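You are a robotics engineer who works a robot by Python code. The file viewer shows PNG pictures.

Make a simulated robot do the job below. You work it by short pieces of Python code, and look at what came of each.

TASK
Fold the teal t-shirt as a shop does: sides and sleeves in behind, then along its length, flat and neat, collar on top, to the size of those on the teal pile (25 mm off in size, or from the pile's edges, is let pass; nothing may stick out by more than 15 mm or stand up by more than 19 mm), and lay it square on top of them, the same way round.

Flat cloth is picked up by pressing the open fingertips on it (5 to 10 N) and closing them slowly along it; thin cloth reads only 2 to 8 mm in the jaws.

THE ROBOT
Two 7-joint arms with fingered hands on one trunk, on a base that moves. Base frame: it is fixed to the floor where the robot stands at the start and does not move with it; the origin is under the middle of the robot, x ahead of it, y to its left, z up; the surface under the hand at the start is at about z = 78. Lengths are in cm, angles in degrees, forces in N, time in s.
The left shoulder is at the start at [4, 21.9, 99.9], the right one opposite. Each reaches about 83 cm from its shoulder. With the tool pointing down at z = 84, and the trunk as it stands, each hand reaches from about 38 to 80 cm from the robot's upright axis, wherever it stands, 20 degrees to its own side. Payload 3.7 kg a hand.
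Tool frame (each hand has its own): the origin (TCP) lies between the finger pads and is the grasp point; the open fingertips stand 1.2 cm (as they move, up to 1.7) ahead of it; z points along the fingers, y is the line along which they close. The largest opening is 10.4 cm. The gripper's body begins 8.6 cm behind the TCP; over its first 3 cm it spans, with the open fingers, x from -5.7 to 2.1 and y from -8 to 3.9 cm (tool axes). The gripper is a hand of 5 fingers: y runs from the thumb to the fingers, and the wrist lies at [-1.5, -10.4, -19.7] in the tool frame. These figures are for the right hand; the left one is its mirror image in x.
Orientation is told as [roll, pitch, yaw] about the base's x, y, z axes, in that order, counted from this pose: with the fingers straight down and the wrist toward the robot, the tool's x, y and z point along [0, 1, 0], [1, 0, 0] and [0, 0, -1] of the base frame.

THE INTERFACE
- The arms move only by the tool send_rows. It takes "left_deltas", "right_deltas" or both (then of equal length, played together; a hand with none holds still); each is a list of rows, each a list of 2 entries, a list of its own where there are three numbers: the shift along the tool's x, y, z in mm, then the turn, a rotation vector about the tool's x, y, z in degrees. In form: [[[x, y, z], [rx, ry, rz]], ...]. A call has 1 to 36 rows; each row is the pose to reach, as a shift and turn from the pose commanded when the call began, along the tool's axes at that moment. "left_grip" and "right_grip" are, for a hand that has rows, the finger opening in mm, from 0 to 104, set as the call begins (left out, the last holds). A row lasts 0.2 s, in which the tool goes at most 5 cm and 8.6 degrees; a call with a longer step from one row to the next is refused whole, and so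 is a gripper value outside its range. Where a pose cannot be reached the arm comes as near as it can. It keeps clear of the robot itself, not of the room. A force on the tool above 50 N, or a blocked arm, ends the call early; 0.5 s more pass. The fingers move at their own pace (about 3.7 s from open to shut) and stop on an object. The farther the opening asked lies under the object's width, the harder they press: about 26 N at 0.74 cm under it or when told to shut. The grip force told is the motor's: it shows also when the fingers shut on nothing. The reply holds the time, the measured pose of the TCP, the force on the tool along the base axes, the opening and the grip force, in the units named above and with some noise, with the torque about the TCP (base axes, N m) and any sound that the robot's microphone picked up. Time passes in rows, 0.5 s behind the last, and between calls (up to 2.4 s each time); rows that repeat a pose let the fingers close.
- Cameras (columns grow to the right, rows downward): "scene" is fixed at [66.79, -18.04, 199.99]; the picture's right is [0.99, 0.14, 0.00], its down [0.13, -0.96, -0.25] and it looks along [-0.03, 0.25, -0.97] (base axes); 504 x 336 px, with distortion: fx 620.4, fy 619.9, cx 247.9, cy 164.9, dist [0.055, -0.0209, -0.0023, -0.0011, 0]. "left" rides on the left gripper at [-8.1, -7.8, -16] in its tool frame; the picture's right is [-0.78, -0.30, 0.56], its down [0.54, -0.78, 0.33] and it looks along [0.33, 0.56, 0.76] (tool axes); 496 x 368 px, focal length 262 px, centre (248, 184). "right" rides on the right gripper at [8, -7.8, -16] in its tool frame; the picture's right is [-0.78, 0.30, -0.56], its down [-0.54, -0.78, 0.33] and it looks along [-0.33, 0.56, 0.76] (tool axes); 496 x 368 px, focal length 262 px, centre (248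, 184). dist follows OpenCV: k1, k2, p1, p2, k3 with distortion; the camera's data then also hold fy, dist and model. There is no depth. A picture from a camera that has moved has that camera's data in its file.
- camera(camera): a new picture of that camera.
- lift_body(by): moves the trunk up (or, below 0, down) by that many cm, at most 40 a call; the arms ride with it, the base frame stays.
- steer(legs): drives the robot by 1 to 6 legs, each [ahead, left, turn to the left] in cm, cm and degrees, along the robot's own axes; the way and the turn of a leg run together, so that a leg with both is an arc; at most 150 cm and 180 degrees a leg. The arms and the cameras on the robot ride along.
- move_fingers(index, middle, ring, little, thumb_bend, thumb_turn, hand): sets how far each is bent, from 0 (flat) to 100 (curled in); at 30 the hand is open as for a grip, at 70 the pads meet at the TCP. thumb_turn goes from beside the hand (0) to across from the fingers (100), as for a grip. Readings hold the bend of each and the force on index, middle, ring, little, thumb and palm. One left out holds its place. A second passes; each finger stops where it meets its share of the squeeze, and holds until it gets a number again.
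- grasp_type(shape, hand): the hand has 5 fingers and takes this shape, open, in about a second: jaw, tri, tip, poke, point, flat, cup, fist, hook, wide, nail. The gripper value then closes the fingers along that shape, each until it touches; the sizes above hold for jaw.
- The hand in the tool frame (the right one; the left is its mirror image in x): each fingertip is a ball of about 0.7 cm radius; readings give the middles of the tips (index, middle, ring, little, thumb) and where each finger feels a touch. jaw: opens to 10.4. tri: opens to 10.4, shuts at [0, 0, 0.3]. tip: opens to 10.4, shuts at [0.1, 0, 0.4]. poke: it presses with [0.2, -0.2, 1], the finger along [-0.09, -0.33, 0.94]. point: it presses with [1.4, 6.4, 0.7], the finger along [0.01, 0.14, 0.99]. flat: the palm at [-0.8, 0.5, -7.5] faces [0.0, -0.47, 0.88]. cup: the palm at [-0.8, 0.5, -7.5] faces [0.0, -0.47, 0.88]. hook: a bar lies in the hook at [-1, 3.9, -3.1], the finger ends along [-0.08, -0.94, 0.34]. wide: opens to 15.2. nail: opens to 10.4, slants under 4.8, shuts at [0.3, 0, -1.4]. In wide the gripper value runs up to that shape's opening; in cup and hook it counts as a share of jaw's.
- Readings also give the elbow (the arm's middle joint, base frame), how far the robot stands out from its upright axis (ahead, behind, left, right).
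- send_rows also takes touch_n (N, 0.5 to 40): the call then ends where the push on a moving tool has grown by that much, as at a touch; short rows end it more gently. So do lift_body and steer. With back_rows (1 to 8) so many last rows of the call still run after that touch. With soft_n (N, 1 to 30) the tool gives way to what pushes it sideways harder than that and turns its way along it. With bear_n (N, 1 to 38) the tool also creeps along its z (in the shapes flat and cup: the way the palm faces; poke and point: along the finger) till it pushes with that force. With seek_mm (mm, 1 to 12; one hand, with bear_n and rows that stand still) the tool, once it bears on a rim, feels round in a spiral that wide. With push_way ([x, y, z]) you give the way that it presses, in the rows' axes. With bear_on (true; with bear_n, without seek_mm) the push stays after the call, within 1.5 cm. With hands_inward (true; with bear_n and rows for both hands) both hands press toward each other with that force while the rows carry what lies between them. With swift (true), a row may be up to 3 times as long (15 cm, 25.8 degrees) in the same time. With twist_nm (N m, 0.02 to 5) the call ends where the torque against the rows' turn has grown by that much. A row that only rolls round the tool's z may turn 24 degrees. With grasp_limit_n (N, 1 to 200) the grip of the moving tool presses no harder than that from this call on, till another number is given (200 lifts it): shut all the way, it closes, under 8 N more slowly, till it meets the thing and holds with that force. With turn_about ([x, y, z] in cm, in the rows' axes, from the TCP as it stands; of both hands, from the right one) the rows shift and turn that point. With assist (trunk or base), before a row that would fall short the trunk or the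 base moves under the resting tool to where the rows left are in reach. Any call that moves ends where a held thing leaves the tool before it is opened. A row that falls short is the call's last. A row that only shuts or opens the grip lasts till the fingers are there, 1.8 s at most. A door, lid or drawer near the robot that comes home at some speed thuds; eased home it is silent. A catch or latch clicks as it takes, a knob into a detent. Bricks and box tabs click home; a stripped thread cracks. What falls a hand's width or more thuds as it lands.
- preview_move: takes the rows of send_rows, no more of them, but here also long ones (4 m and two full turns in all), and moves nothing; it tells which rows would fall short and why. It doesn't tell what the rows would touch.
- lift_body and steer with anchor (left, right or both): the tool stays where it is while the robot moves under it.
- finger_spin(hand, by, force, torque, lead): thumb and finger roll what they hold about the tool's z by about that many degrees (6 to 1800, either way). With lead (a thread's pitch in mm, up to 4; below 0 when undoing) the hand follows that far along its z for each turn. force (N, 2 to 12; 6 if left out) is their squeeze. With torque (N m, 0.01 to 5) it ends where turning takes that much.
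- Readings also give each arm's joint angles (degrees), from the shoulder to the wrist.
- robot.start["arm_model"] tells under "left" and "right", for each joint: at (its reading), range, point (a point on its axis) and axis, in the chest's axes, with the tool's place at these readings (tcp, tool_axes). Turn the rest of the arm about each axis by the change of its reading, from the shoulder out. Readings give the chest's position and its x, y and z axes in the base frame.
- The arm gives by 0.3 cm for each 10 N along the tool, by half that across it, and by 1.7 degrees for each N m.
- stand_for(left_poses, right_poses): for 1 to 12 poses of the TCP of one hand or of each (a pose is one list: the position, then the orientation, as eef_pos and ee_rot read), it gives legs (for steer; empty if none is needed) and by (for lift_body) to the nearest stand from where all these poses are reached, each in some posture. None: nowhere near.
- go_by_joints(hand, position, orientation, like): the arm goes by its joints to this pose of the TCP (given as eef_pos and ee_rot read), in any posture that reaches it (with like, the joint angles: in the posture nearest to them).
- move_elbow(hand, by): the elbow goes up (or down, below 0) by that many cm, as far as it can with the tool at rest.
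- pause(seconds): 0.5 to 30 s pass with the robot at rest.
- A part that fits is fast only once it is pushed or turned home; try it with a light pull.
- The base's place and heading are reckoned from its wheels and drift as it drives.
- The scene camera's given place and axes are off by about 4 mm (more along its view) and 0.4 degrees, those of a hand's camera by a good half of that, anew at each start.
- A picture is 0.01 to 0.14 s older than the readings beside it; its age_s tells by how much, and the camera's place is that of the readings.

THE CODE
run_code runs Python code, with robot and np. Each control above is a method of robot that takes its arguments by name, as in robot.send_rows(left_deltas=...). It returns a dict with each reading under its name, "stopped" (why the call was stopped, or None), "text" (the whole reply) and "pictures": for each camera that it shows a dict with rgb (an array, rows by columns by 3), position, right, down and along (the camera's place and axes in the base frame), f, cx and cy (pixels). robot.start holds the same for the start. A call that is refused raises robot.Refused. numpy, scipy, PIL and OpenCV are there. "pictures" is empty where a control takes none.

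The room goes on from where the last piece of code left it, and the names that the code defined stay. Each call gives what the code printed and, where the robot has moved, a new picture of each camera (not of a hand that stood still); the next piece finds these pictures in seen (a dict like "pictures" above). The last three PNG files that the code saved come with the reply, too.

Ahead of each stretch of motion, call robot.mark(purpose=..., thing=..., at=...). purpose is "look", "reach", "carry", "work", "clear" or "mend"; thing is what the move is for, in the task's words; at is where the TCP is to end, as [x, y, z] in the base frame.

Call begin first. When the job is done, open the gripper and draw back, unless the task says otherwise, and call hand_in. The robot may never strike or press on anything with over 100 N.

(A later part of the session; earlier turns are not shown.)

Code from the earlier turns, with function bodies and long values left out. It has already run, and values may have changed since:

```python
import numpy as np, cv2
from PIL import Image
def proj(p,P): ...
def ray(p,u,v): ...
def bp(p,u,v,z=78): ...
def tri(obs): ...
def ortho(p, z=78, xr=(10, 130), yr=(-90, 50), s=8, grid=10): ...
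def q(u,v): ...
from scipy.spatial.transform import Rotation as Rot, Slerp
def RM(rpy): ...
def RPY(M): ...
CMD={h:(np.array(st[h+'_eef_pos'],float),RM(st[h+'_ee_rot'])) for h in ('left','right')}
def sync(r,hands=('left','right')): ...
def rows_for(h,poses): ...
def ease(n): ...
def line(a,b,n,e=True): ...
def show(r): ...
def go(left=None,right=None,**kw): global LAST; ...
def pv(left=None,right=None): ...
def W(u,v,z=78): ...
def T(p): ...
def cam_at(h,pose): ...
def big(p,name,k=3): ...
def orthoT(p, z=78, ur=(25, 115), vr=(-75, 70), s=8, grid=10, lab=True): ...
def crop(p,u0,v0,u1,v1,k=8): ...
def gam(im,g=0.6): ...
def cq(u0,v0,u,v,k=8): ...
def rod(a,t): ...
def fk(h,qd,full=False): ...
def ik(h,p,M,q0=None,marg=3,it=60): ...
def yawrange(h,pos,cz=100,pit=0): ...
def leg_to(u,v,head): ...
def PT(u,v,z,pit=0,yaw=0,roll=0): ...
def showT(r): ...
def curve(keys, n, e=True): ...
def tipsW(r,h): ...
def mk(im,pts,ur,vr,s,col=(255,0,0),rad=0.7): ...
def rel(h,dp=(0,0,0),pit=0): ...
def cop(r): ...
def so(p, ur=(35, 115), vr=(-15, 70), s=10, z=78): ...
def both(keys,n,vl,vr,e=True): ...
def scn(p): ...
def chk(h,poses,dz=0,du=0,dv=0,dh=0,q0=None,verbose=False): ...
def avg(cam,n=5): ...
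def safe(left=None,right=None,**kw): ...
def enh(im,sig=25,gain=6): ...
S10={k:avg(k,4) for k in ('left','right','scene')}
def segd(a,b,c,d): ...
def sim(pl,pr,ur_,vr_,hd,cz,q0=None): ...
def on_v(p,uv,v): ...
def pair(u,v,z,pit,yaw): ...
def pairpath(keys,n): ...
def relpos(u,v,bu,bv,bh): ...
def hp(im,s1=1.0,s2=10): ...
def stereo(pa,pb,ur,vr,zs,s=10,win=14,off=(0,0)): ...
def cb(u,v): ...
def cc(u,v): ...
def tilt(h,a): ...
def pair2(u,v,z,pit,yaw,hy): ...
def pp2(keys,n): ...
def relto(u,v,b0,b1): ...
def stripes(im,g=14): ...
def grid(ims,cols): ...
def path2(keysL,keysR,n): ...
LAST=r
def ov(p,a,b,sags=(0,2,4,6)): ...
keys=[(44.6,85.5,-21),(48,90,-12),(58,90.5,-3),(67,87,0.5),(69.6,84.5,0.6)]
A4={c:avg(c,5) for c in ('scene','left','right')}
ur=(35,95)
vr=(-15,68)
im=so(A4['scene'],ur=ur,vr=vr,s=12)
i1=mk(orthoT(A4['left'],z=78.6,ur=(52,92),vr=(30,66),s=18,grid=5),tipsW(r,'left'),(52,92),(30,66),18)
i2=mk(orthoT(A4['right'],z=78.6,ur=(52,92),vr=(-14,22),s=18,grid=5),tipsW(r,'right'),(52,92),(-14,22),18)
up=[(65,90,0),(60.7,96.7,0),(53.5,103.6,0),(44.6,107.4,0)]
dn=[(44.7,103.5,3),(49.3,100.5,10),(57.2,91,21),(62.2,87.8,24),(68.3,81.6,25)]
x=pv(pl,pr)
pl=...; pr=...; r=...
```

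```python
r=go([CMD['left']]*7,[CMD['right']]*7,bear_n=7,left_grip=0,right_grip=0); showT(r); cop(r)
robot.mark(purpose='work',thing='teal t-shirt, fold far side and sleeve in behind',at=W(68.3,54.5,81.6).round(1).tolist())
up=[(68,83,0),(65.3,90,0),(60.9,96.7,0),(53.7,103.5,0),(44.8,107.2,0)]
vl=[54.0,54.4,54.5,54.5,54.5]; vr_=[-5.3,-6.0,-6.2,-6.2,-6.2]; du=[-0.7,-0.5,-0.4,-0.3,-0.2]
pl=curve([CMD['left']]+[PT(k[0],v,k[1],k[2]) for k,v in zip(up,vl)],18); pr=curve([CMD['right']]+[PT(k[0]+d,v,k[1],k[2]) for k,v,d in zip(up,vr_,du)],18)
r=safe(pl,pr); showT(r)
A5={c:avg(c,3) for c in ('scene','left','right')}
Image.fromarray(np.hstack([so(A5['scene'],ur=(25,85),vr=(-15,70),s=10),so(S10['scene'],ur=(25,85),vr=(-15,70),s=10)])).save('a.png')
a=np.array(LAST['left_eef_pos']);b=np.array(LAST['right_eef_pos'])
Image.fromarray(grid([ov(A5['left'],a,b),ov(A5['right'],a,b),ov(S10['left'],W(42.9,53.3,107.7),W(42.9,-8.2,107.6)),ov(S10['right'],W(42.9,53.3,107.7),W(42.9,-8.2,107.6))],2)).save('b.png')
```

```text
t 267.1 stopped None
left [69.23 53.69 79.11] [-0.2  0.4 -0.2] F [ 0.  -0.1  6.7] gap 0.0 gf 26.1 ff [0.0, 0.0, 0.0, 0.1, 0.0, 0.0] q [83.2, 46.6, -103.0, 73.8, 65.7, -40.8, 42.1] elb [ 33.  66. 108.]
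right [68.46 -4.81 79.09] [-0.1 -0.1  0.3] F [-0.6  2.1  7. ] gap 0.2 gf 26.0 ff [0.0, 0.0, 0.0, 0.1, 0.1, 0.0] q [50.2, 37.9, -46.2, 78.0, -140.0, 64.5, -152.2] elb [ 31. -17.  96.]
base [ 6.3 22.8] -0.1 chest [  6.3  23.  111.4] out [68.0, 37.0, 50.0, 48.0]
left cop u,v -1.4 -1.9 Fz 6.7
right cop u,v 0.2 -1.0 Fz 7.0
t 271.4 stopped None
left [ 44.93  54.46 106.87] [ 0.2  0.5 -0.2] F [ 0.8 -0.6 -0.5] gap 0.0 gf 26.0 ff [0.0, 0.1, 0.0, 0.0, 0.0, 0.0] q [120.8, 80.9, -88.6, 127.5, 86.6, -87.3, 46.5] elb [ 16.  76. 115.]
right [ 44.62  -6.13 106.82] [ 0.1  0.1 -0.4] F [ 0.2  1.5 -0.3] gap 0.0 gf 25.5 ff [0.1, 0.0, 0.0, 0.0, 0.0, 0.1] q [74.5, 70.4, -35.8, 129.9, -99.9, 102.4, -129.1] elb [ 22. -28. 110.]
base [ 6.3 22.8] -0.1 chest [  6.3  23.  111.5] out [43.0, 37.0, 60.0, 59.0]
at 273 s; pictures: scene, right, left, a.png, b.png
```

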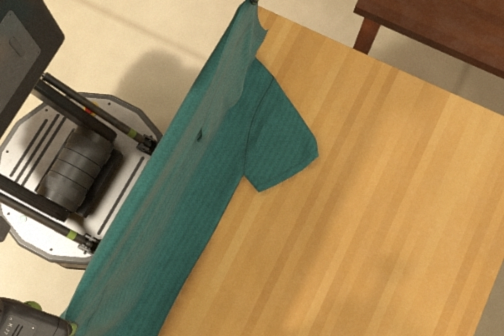

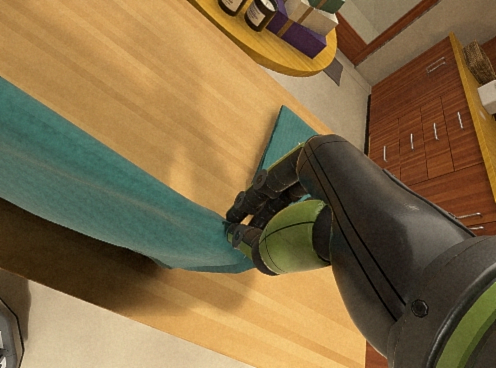

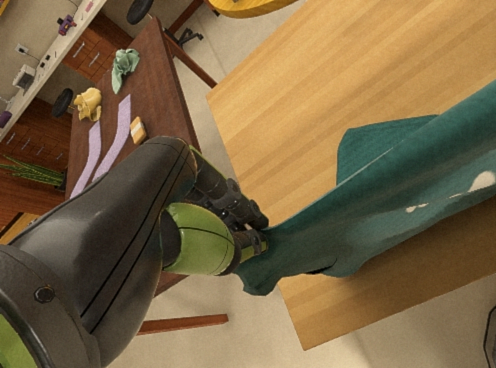

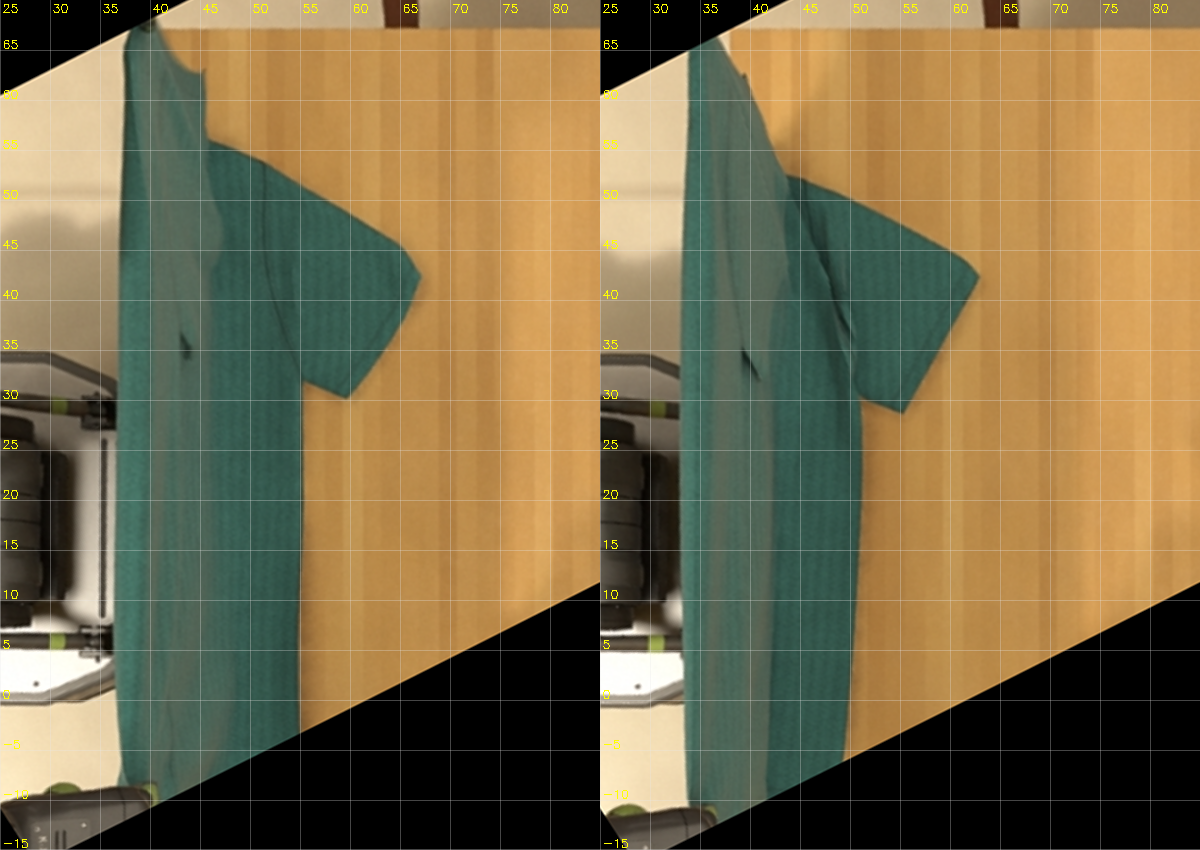

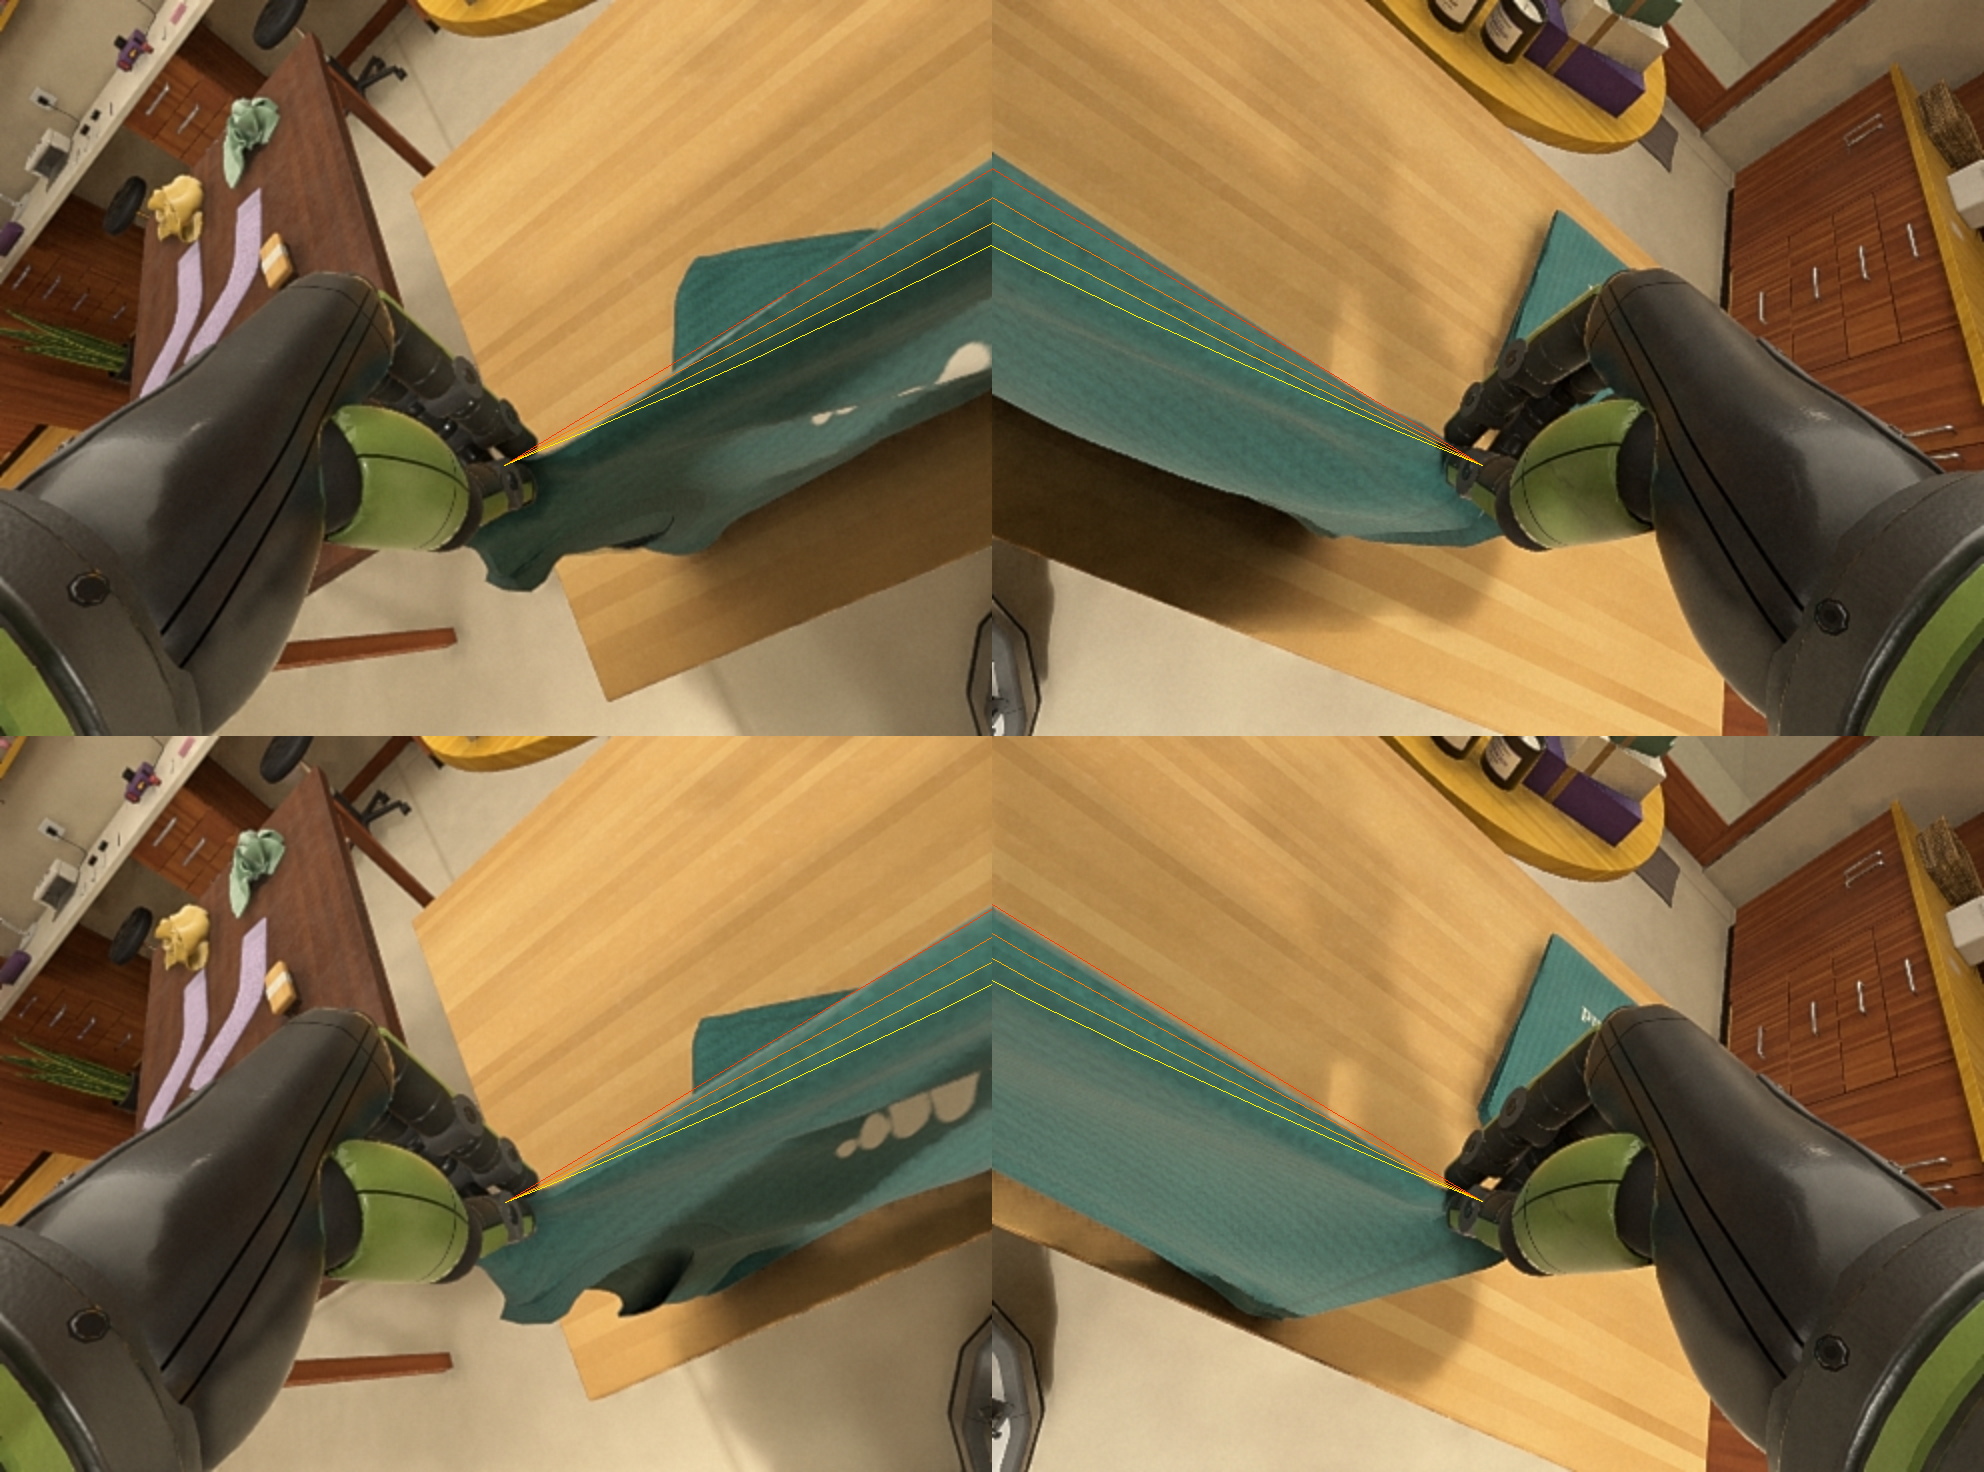

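```python
ps=avg('scene',16)
def enh(im,lo=20,hi=150):
    return np.clip((im.astype(float)-lo)/(hi-lo)*255,0,255).astype(np.uint8)
Image.fromarray(np.hstack([enh(crop(ps,150,0,330,220,5)),enh(crop(S10['scene'],140,0,320,220,5))])).save('a.png')
```

```text
at 273 s; pictures: a.png
```

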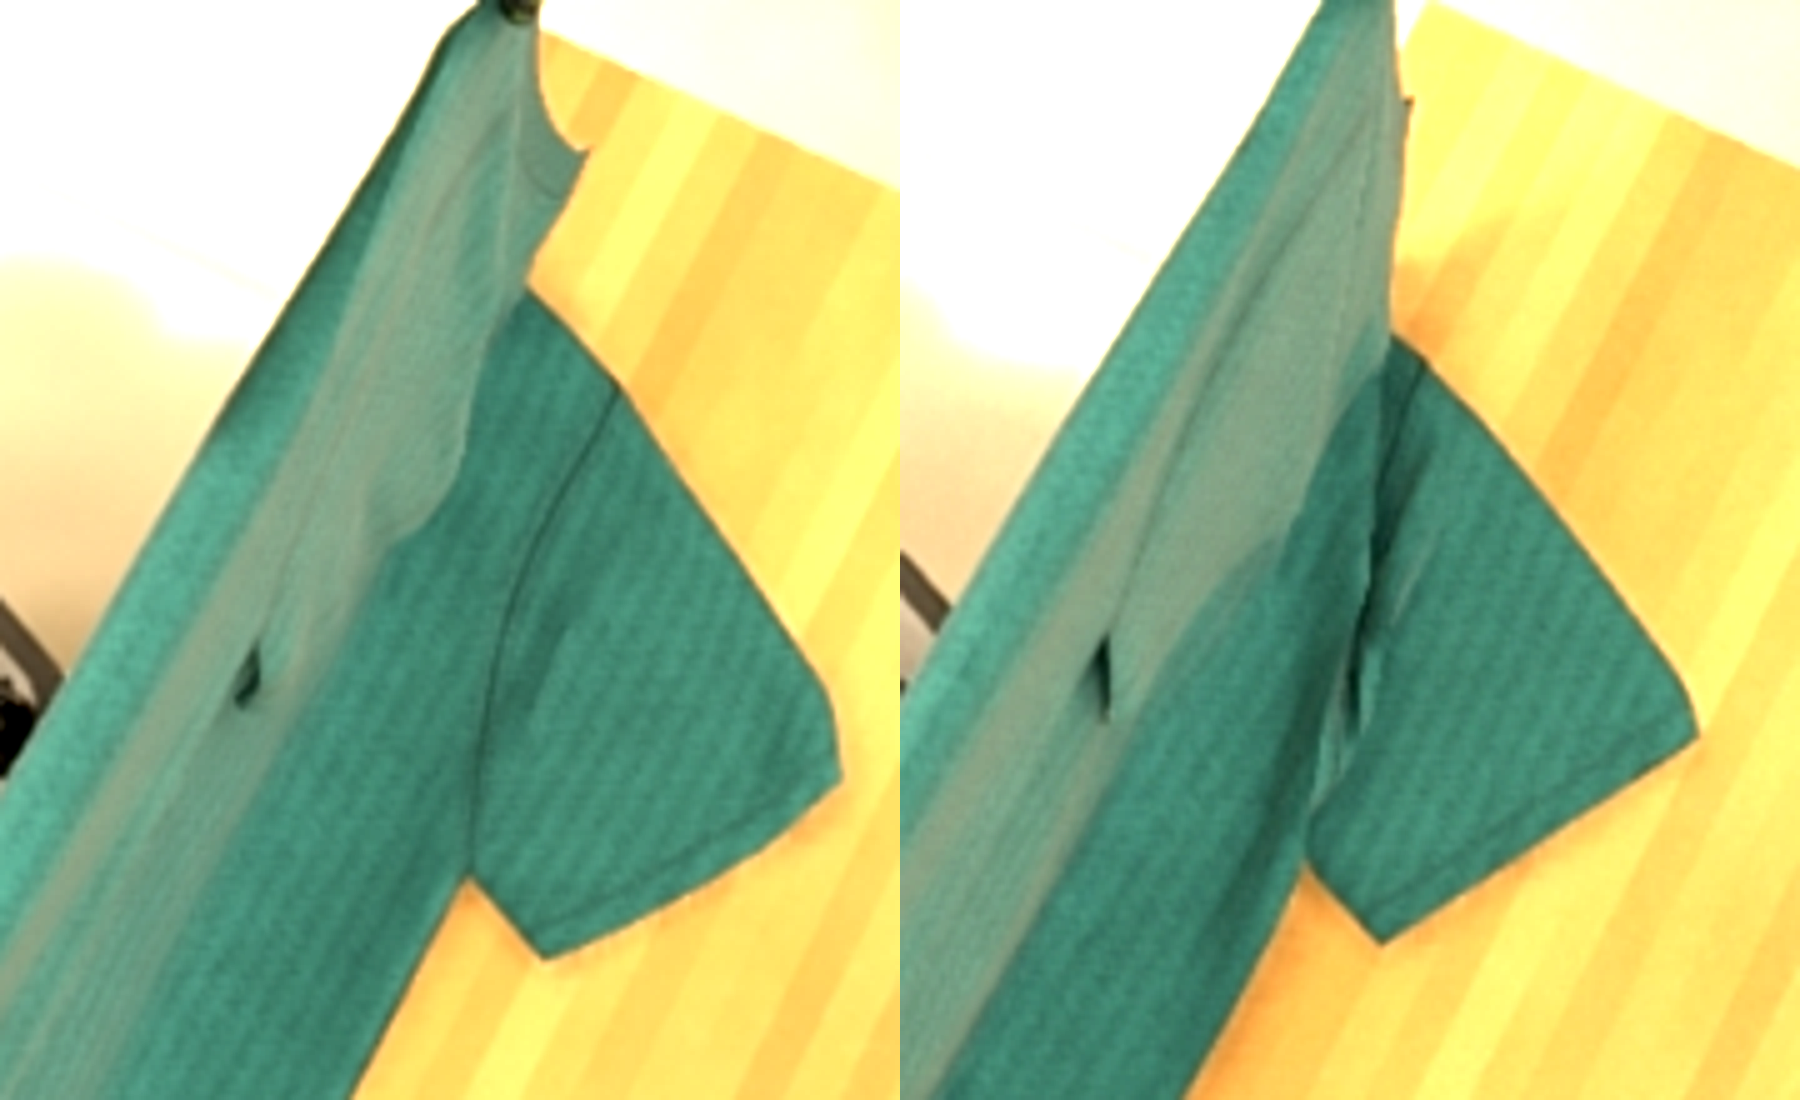

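```python
dn=[(45.0,103.3,3),(49.7,100.3,10),(57.8,90.8,21),(62.9,87.5,24),(69.0,81.8,25)]
pl=curve([CMD['left']]+[PT(k[0],54.5,k[1],k[2]) for k in dn],22); pr=curve([CMD['right']]+[PT(k[0]-0.2,-6.2,k[1],k[2]) for k in dn],22)
r=safe(pl,pr); showT(r)
A6={c:avg(c,4) for c in ('scene','left','right')}
Image.fromarray(so(A6['scene'],ur=(30,85),vr=(-15,70),s=12)).save('a.png')
```

```text
t 278.4 stopped None
left [68.96 54.54 81.22] [ 0.2 25.2 -0.1] F [ 0.2 -0.8 -0.3] gap 0.0 gf 26.5 ff [0.0, 0.0, 0.0, 0.0, 0.1, 0.0] q [84.5, 29.7, -96.6, 39.0, 92.0, -68.6, 9.9] elb [ 39.  59. 109.]
right [68.81 -6.29 81.32] [ 0.1 25.2 -0.2] F [-0.1  1.8  0.3] gap 0.0 gf 25.8 ff [0.0, 0.0, 0.1, 0.1, 0.0, 0.0] q [72.3, 26.2, -59.7, 41.9, -119.2, 80.5, -168.9] elb [ 38. -11. 104.]
base [ 6.3 22.8] -0.1 chest [  6.6  23.  111.5] out [70.0, 37.0, 42.0, 42.0]
at 279 s; pictures: scene, right, left, a.png
```

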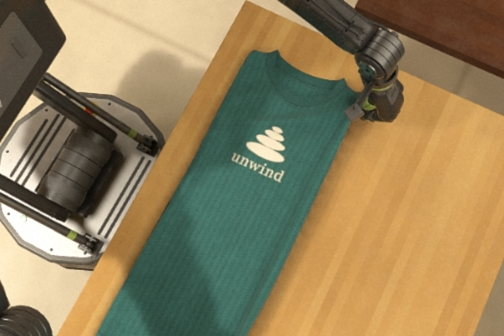

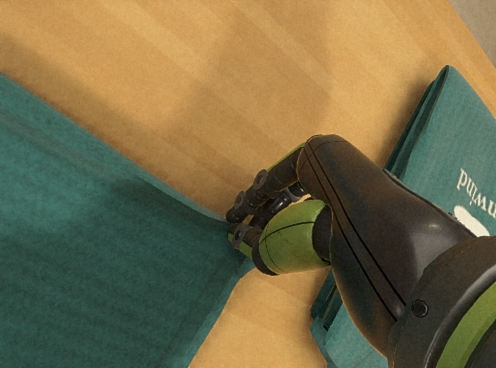

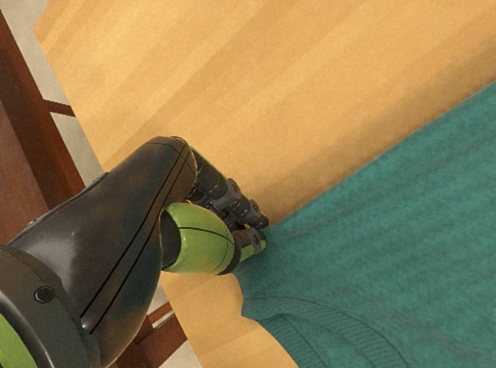

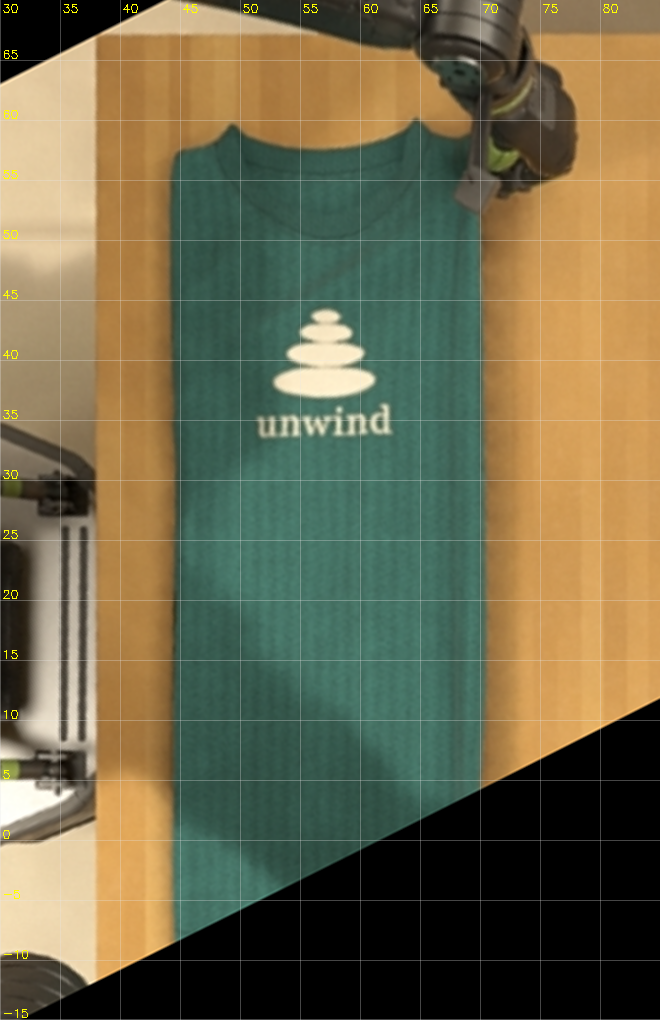

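```python
HW=9.3; PSI=12
def pr3(u,v,z,pit,yaw,hw=None,psi=None):
    hw=HW if hw is None else hw; psi=PSI if psi is None else psi
    c,s=np.cos(np.radians(yaw)),np.sin(np.radians(yaw))
    return PT(u-s*hw,v+c*hw,z,pit,yaw-psi),PT(u+s*hw,v-c*hw,z,pit,yaw+psi)
def lst(keys,**kw):
    ps=[pr3(*k,**kw) for k in keys]; return [p[0] for p in ps],[p[1] for p in ps]
keysA=[(56.5,5.2,88,0,-90),(56.5,5.2,79.4,0,-90),(56.5,8,93,0,-90),(56.5,-2,86,8,-90),(56.5,-8,81.5,15,-90),(56.5,-6,90,5,-90),(56.5,16,86,0,-90),(56.5,16,79.4,0,-90),(56.5,10,92,0,-90),(56,-3,97,0,-90)]
pl,pr=lst(keysA)
res=[]
for ur_ in (9,12,14):
  for vr0 in (26,30,34):
    for hd in (-28,-36,-44):
        o,qs,G=sim(pl,pr,ur_,vr0,hd,111.5)
        res.append((ur_,vr0,hd,o[:,0].max().round(1),o[:,1].max().round(1),o[:,2].min().round(1),o[:,3].min().round(1),o[:,4].min().round(0),o[:,5].min().round(0)))
        print(res[-1])
```

```text
(9, 26, -28, np.float64(7.2), np.float64(0.0), np.float64(8.7), np.float64(7.7), np.float64(1.0), np.float64(1.0))
(9, 26, -36, np.float64(1.5), np.float64(0.0), np.float64(16.5), np.float64(10.8), np.float64(16.0), np.float64(1.0))
(9, 26, -44, np.float64(0.0), np.float64(2.4), np.float64(18.6), np.float64(12.8), np.float64(29.0), np.float64(1.0))
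(9, 30, -28, np.float64(6.2), np.float64(0.0), np.float64(10.3), np.float64(8.5), np.float64(1.0), np.float64(1.0))
(9, 30, -36, np.float64(3.8), np.float64(0.0), np.float64(17.7), np.float64(10.8), np.float64(1.0), np.float64(1.0))
(9, 30, -44, np.float64(1.7), np.float64(0.2), np.float64(16.7), np.float64(10.6), np.float64(15.0), np.float64(1.0))
(9, 34, -28, np.float64(8.7), np.float64(0.0), np.float64(16.8), np.float64(9.3), np.float64(1.0), np.float64(1.0))
(9, 34, -36, np.float64(7.0), np.float64(0.0), np.float64(11.5), np.float64(9.1), np.float64(1.0), np.float64(1.0))
(9, 34, -44, np.float64(3.7), np.float64(0.0), np.float64(18.4), np.float64(11.0), np.float64(3.0), np.float64(1.0))
(12, 26, -28, np.float64(2.3), np.float64(0.0), np.float64(17.0), np.float64(11.0), np.float64(12.0), np.float64(1.0))
(12, 26, -36, np.float64(0.0), np.float64(0.0), np.float64(18.6), np.float64(12.2), np.float64(16.0), np.float64(1.0))
(12, 26, -44, np.float64(0.0), np.float64(1.5), np.float64(18.6), np.float64(13.5), np.float64(41.0), np.float64(1.0))
(12, 30, -28, np.float64(4.6), np.float64(0.0), np.float64(17.0), np.float64(10.5), np.float64(10.0), np.float64(1.0))
(12, 30, -36, np.float64(2.2), np.float64(0.0), np.float64(17.7), np.float64(11.3), np.float64(16.0), np.float64(1.0))
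(12, 30, -44, np.float64(0.0), np.float64(0.0), np.float64(18.6), np.float64(12.6), np.float64(17.0), np.float64(1.0))
(12, 34, -28, np.float64(7.2), np.float64(0.0), np.float64(12.5), np.float64(9.7), np.float64(1.0), np.float64(1.0))
(12, 34, -36, np.float64(8.7), np.float64(0.0), np.float64(12.2), np.float64(9.4), np.float64(1.0), np.float64(1.0))
(12, 34, -44, np.float64(2.3), np.float64(0.0), np.float64(18.4), np.float64(11.6), np.float64(16.0), np.float64(1.0))
(14, 26, -28, np.float64(10.3), np.float64(0.0), np.float64(9.7), np.float64(7.8), np.float64(1.0), np.float64(1.0))
(14, 26, -36, np.float64(0.0), np.float64(0.0), np.float64(18.6), np.float64(13.3), np.float64(25.0), np.float64(1.0))
(14, 26, -44, np.float64(0.0), np.float64(1.0), np.float64(18.6), np.float64(13.5), np.float64(38.0), np.float64(1.0))
(14, 30, -28, np.float64(3.5), np.float64(0.0), np.float64(18.6), np.float64(11.0), np.float64(2.0), np.float64(1.0))
(14, 30, -36, np.float64(11.2), np.float64(0.0), np.float64(11.1), np.float64(8.5), np.float64(1.0), np.float64(1.0))
(14, 30, -44, np.float64(0.0), np.float64(0.0), np.float64(18.6), np.float64(13.5), np.float64(31.0), np.float64(1.0))
(14, 34, -28, np.float64(7.8), np.float64(0.0), np.float64(13.0), np.float64(9.9), np.float64(1.0), np.float64(1.0))
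(14, 34, -36, np.float64(3.8), np.float64(0.0), np.float64(18.6), np.float64(11.2), np.float64(1.0), np.float64(1.0))
(14, 34, -44, np.float64(11.8), np.float64(0.0), np.float64(12.4), np.float64(9.2), np.float64(1.0), np.float64(1.0))
at 279 s; pictures: none, as the robot has not moved
```

```python
def bpose():
    b=LAST['robot x, y, heading']; t=T([b[0],b[1],0]); return (t[0],t[1],b[2]+19)
def xfer(pose,b0,b1):
    p,M=pose; t=T(p); u,v=relto(t[0],t[1],b0,b1)
    return (W(u,v,t[2]),Rot.from_euler('z',b1[2]-b0[2],degrees=True).as_matrix()@M)
SA=(12,27,-38); B0=bpose()
pre=pr3(56.5,5.2,88,0.4,-90); preL,preR=xfer(pre[0],SA,B0),xfer(pre[1],SA,B0)
print(T(preL[0]),T(preR[0]))
wl=curve([CMD['left'],PT(70.3,54.5,85.5,22),PT(69.5,53,91,10,-8),PT(65.5,45,91.5,3,-40),preL],16)
wr=curve([CMD['right'],PT(70.1,-6.2,85.5,22),PT(68,-3,91.5,10,-4),PT(57,13,92,3,-22),preR],16)
k1=[(56.5,5.2,79.4,0,-90),(56.5,11,93.5,0,-90),(56.5,3,87.5,6,-90),(56.5,-4.2,81.6,12,-90),(56.5,-4,89,5,-90),(56.5,14.7,86,0,-90),(56.5,14.7,79.4,0,-90),(56.5,9,92,0,-90),(56,-4,97,0,-90)]
a,b=lst(k1); a=[xfer(x,SA,B0) for x in a]; b=[xfer(x,SA,B0) for x in b]
x=pv(wl+a,wr+b)
```

```text
[62.11141188 38.68098941 88.        ] [47.4344479  27.25528469 88.        ]
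every row is in reach
left fingertips at the last pose, as now bent (base frame): [[73.3, 6.8, 95.8], [75.1, 7.2, 95.9], [76.6, 7.8, 96.2], [78.1, 7.8, 97.5], [73.8, 8.1, 96.1]]
right fingertips at the last pose, as now bent (base frame): [[57.5, 1.1, 96.1], [55.7, 0.4, 96.3], [54.0, 0.0, 96.5], [52.9, -0.9, 97.8], [56.3, 1.9, 96.4]]
at 279 s; pictures: scene
```

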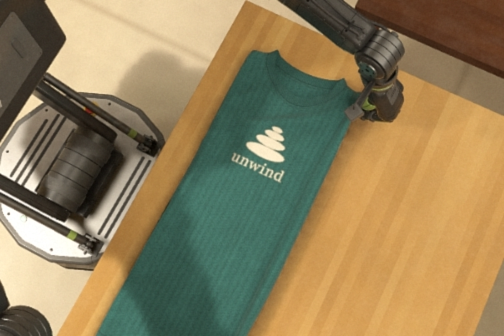

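```python
r=go([CMD['left']]*4,[CMD['right']]*4,left_grip=28,right_grip=28)
robot.mark(purpose='reach',thing='teal t-shirt, both edges near the hem',at=pre[0][0].round(1).tolist())
wl=curve([CMD['left'],PT(70.3,54.5,85.5,22),PT(69.5,53,91,10,-8),PT(65.5,45,91.5,3,-40),preL],16)
wr=curve([CMD['right'],PT(70.1,-6.2,85.5,22),PT(68,-3,91.5,10,-4),PT(57,13,92,3,-22),preR],16)
r=safe(wl,wr); showT(r)
lg=leg_to(*SA); print(lg)
r=robot.steer(legs=[lg]); LAST=r; sync(r); showT(r)
A7={c:avg(c,5) for c in ('scene','left','right')}
Image.fromarray(so(A7['scene'],ur=(30,85),vr=(-15,70),s=12)).save('a.png')
ur=(35,80);vr=(-25,20)
i1=mk(orthoT(A7['left'],z=79,ur=ur,vr=vr,s=16,grid=5),np.r_[tipsW(r,'left'),tipsW(r,'right')],ur,vr,16)
i2=mk(orthoT(A7['right'],z=79,ur=ur,vr=vr,s=16,grid=5),np.r_[tipsW(r,'left'),tipsW(r,'right')],ur,vr,16)
Image.fromarray(np.hstack([i1,i2])).save('b.png')
```

```text
t 285.4 stopped None
left [61.95 38.78 87.45] [ -0.5   0.8 -63.8] F [ 0.7  0.5 -0.1] gap 2.98 gf 0.1 ff [0.1, 0.0, 0.0, 0.0, 0.1, 0.1] q [85.1, 43.6, -89.8, 82.0, 105.2, -54.3, -31.4] elb [ 35.  65. 110.]
right [47.55 27.33 87.6 ] [ -0.4   0.7 -40.4] F [-0.2  0.3  0.1] gap 2.84 gf 0.1 ff [0.0, 0.0, 0.0, 0.0, 0.0, 0.0] q [91.7, -1.9, -98.8, 98.7, -112.9, 109.1, -41.5] elb [ 42.   4. 112.]
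base [ 6.3 22.8] -0.1 chest [  6.5  23.1 111.5] out [62.0, 37.0, 49.0, 27.0]
[4.1, 5.9, -37.9]
t 287.7 stopped None
left [65.44  4.9  87.49] [  -0.4    0.8 -102.1] F [ 0.8 -0.2 -0.1] gap 2.98 gf 0.1 ff [0.0, 0.0, 0.0, 0.0, 0.1, 0.0] q [85.2, 43.6, -89.8, 82.1, 105.1, -54.3, -31.3] elb [ 60.  42. 110.]
right [47.05  4.86 87.66] [ -0.3   0.7 -78.7] F [0.2 0.6 0.1] gap 2.84 gf 0.1 ff [0.0, 0.0, 0.1, 0.1, 0.0, 0.0] q [91.7, -1.8, -98.8, 98.9, -112.9, 109.2, -41.5] elb [ 28. -10. 112.]
base [12.1 26.9] -38.5 chest [ 12.3  27.  111.5] out [62.0, 37.0, 49.0, 27.0]
at 288 s; pictures: scene, right, left, a.png, b.png
```

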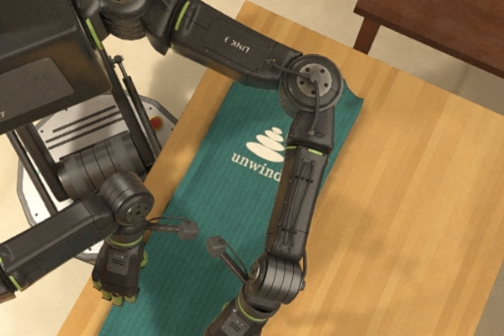

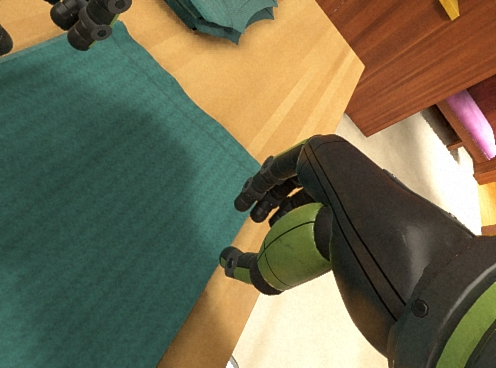

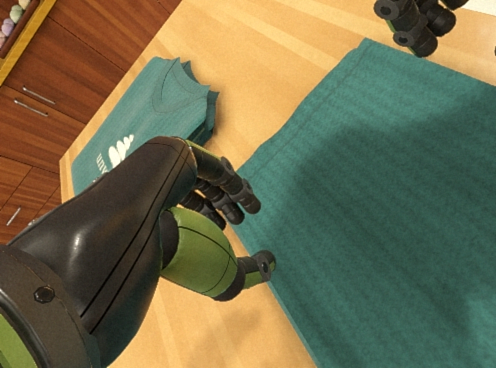

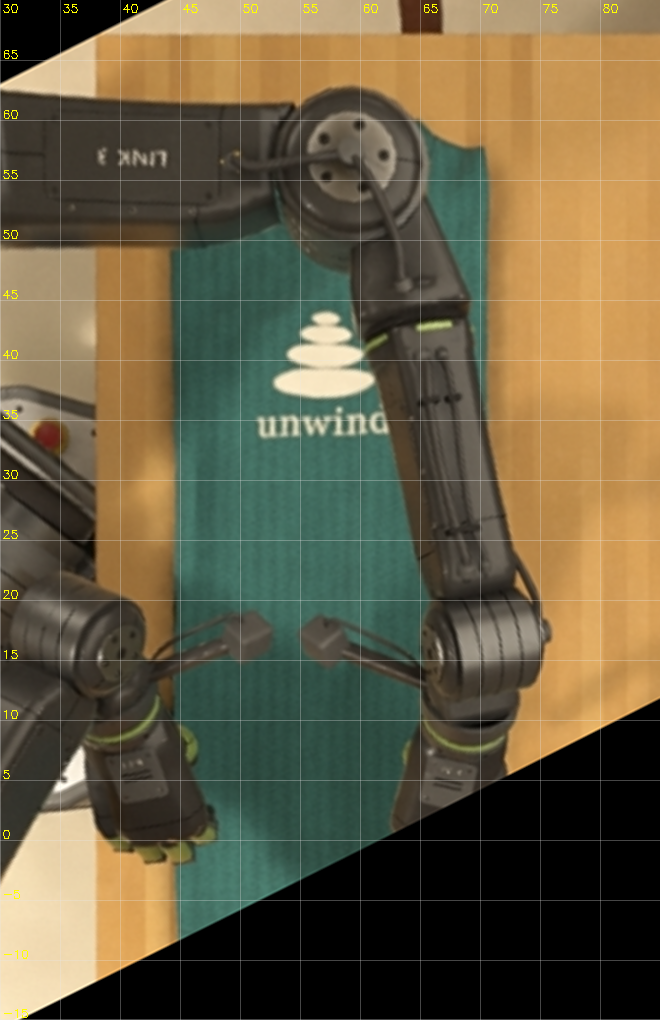

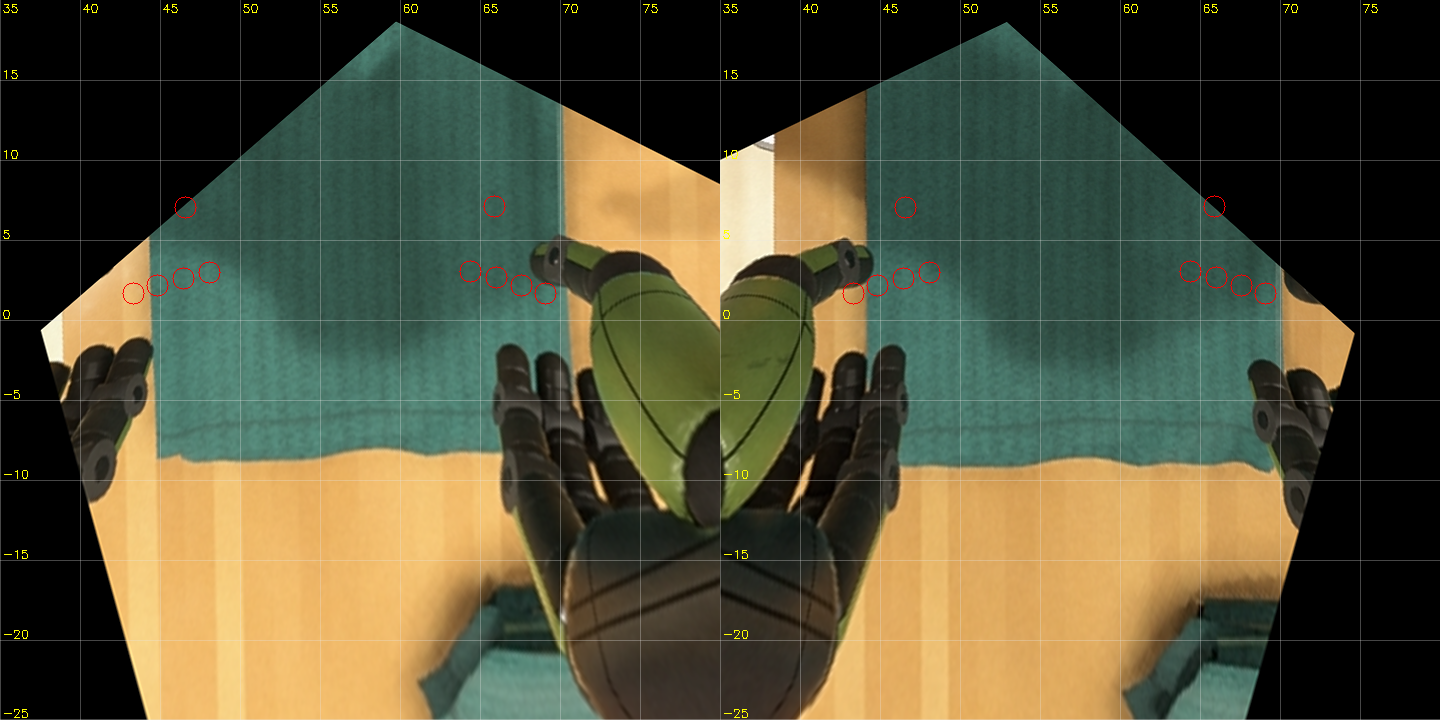

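```python
HW=9.2
a,b=pr3(57.15,5.8,80.1,0.4,-90)
r=safe(line(CMD['left'],a,6),line(CMD['right'],b,6)); t0={h:T(r[h+'_ft_torque']) for h in ('left','right')}; F0={h:T(r[h+'_wrist_force']) for h in ('left','right')}
r=go([CMD['left']]*7,[CMD['right']]*7,bear_n=7); showT(r); cop(r); print(t0,F0)
```

```text
t 292.1 stopped None
left [66.37  5.55 79.12] [-2.000e-01  1.000e-01 -1.021e+02] F [ 0.1 -1.   6.5] gap 2.6 gf 2.6 ff [0.1, 0.0, 0.1, 0.0, 0.0, 0.0] q [75.4, 42.3, -89.7, 76.5, 104.7, -47.3, -39.6] elb [ 60.  42. 105.]
right [48.09  5.73 79.34] [  0.2   0.2 -78.3] F [ 0.1 -0.3  5. ] gap 2.7 gf 4.4 ff [0.0, 0.0, 0.0, 0.0, 0.0, 0.0] q [77.5, -4.1, -100.8, 92.0, -128.1, 108.0, -43.8] elb [ 28.  -8. 104.]
base [12.1 26.9] -38.5 chest [ 12.2  27.  111.4] out [63.0, 37.0, 48.0, 28.0]
left cop u,v -1.6 -1.0 Fz 6.5
right cop u,v -0.6 -1.3 Fz 5.0
{'left': array([-0.01627841,  0.04727593, -0.02      ]), 'right': array([-0.04464396,  0.03750888, -0.02      ])} {'left': array([0.37820743, 0.13022726, 0.1       ]), 'right': array([0.28053698, 0.41388283, 0.1       ])}
at 292 s; pictures: scene, right, left
```

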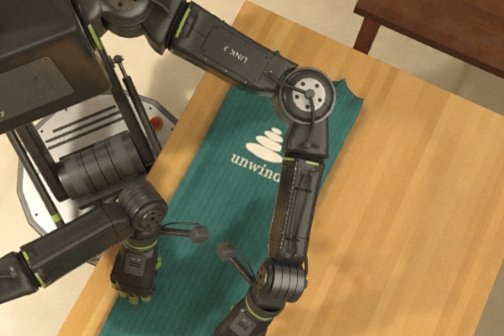

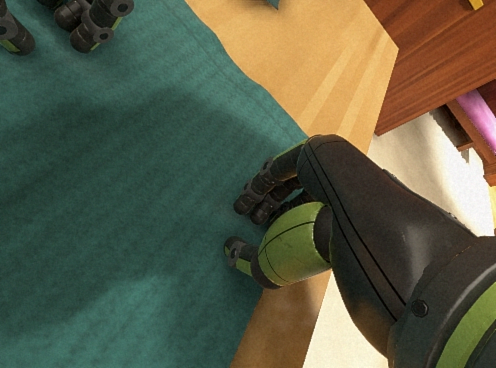

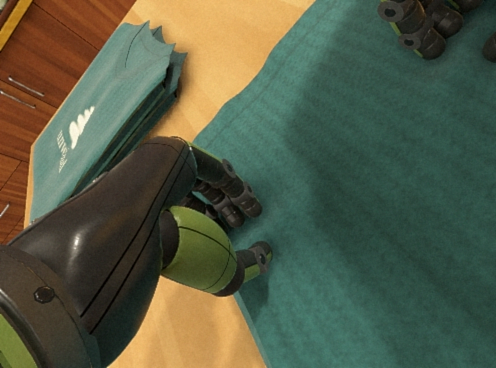

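```python
r=go([CMD['left']]*4,[CMD['right']]*4,bear_n=7.5); showT(r)
r=go([CMD['left']]*7,[CMD['right']]*7,bear_n=7.5,left_grip=0,right_grip=0); showT(r); cop(r)
robot.mark(purpose='work',thing='teal t-shirt, turn the hem end in behind',at=W(66.3,-4,81.6).round(1).tolist())
def pp3(keys,n,**kw):
    from scipy.interpolate import PchipInterpolator
    K=np.array(keys,float); d=np.linalg.norm(np.diff(K[:,:3],axis=0),axis=1)+0.16*np.abs(np.diff(K[:,4]))+1e-6
    s=np.r_[0,np.cumsum(d)]; s/=s[-1]; f=PchipInterpolator(s,K)
    return lst([f(t) for t in np.clip(ease(n),0,1)],**kw)
a,b=pp3([(57.2,5.7,79.3,0.2,-90),(57.2,6.3,83,0,-90),(57.2,8.5,89,0,-90),(57.2,11,93.5,0,-90)],9,hw=9.25)
r=safe(a,b); showT(r)
A8={c:avg(c,4) for c in ('scene','left','right')}
Image.fromarray(so(A8['scene'],ur=(30,85),vr=(-15,70),s=12)).save('a.png')
Image.fromarray(np.hstack([crop(A8['left'],150,0,496,368,2),crop(A8['right'],0,0,346,368,2)])).save('b.png')
```

```text
t 293.3 stopped None
left [66.37  5.53 79.17] [-2.000e-01  1.000e-01 -1.021e+02] F [-0.2 -1.3  7.5] gap 2.32 gf 0.5 ff [0.0, 0.0, 0.0, 0.1, 0.1, 0.1] q [75.4, 42.3, -89.7, 76.5, 104.7, -47.3, -39.6] elb [ 60.  42. 105.]
right [48.08  5.69 79.39] [  0.3   0.1 -78.2] F [ 0.8 -0.5  7.3] gap 2.12 gf 0.8 ff [0.0, 0.0, 0.0, 0.0, 0.0, 0.1] q [77.5, -4.0, -100.8, 92.2, -128.2, 108.1, -43.8] elb [ 28.  -8. 104.]
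base [12.1 26.9] -38.5 chest [ 12.2  27.  111.4] out [63.0, 37.0, 48.0, 28.0]
t 294.6 stopped stopped in row 1 (right hand): the held thing left the tool; the commanded pose is now the measured one
left [66.5   5.51 79.1 ] [  -0.3    0.  -102.1] F [ 1.6 -0.5  3. ] gap 0.7 gf 25.9 ff [0.0, 0.0, 0.0, 0.0, 0.1, 0.0] q [75.3, 42.3, -89.4, 76.3, 104.7, -47.4, -39.8] elb [ 60.  42. 105.]
right [48.1   5.73 79.36] [  0.2   0.3 -78.2] F [-0.1 -0.3  6.1] gap 0.02 gf 0.1 ff [0.1, 0.0, 0.1, 0.0, 0.0, 0.1] q [77.6, -4.1, -100.8, 92.2, -128.0, 108.1, -43.8] elb [ 28.  -8. 104.]
base [12.1 26.9] -38.5 chest [ 12.3  27.  111.5] out [63.0, 37.0, 48.0, 28.0]
left cop u,v -3.8 -0.2 Fz 3.0
right cop u,v -0.3 -1.1 Fz 6.1
t 297.5 stopped None
left [66.43 11.07 93.45] [ 1.00e-01  2.00e-01 -1.02e+02] F [0.5 0.2 0.1] gap 0.04 gf 2.8 ff [0.0, 0.0, 0.1, 0.0, 0.1, 0.0] q [89.6, 54.4, -86.2, 90.2, 108.1, -61.3, -32.0] elb [ 60.  48. 112.]
right [47.94 11.08 93.31] [  0.2   0.  -78.2] F [ 0.2  0.5 -0.3] gap 0.0 gf 3.3 ff [0.0, 0.0, 0.0, 0.1, 0.0, 0.0] q [96.7, -11.6, -92.5, 93.9, -106.6, 115.4, -39.5] elb [ 30.  -5. 115.]
base [12.1 26.9] -38.5 chest [ 12.3  27.1 111.6] out [59.0, 37.0, 54.0, 28.0]
at 298 s; pictures: scene, right, left, a.png, b.png
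```

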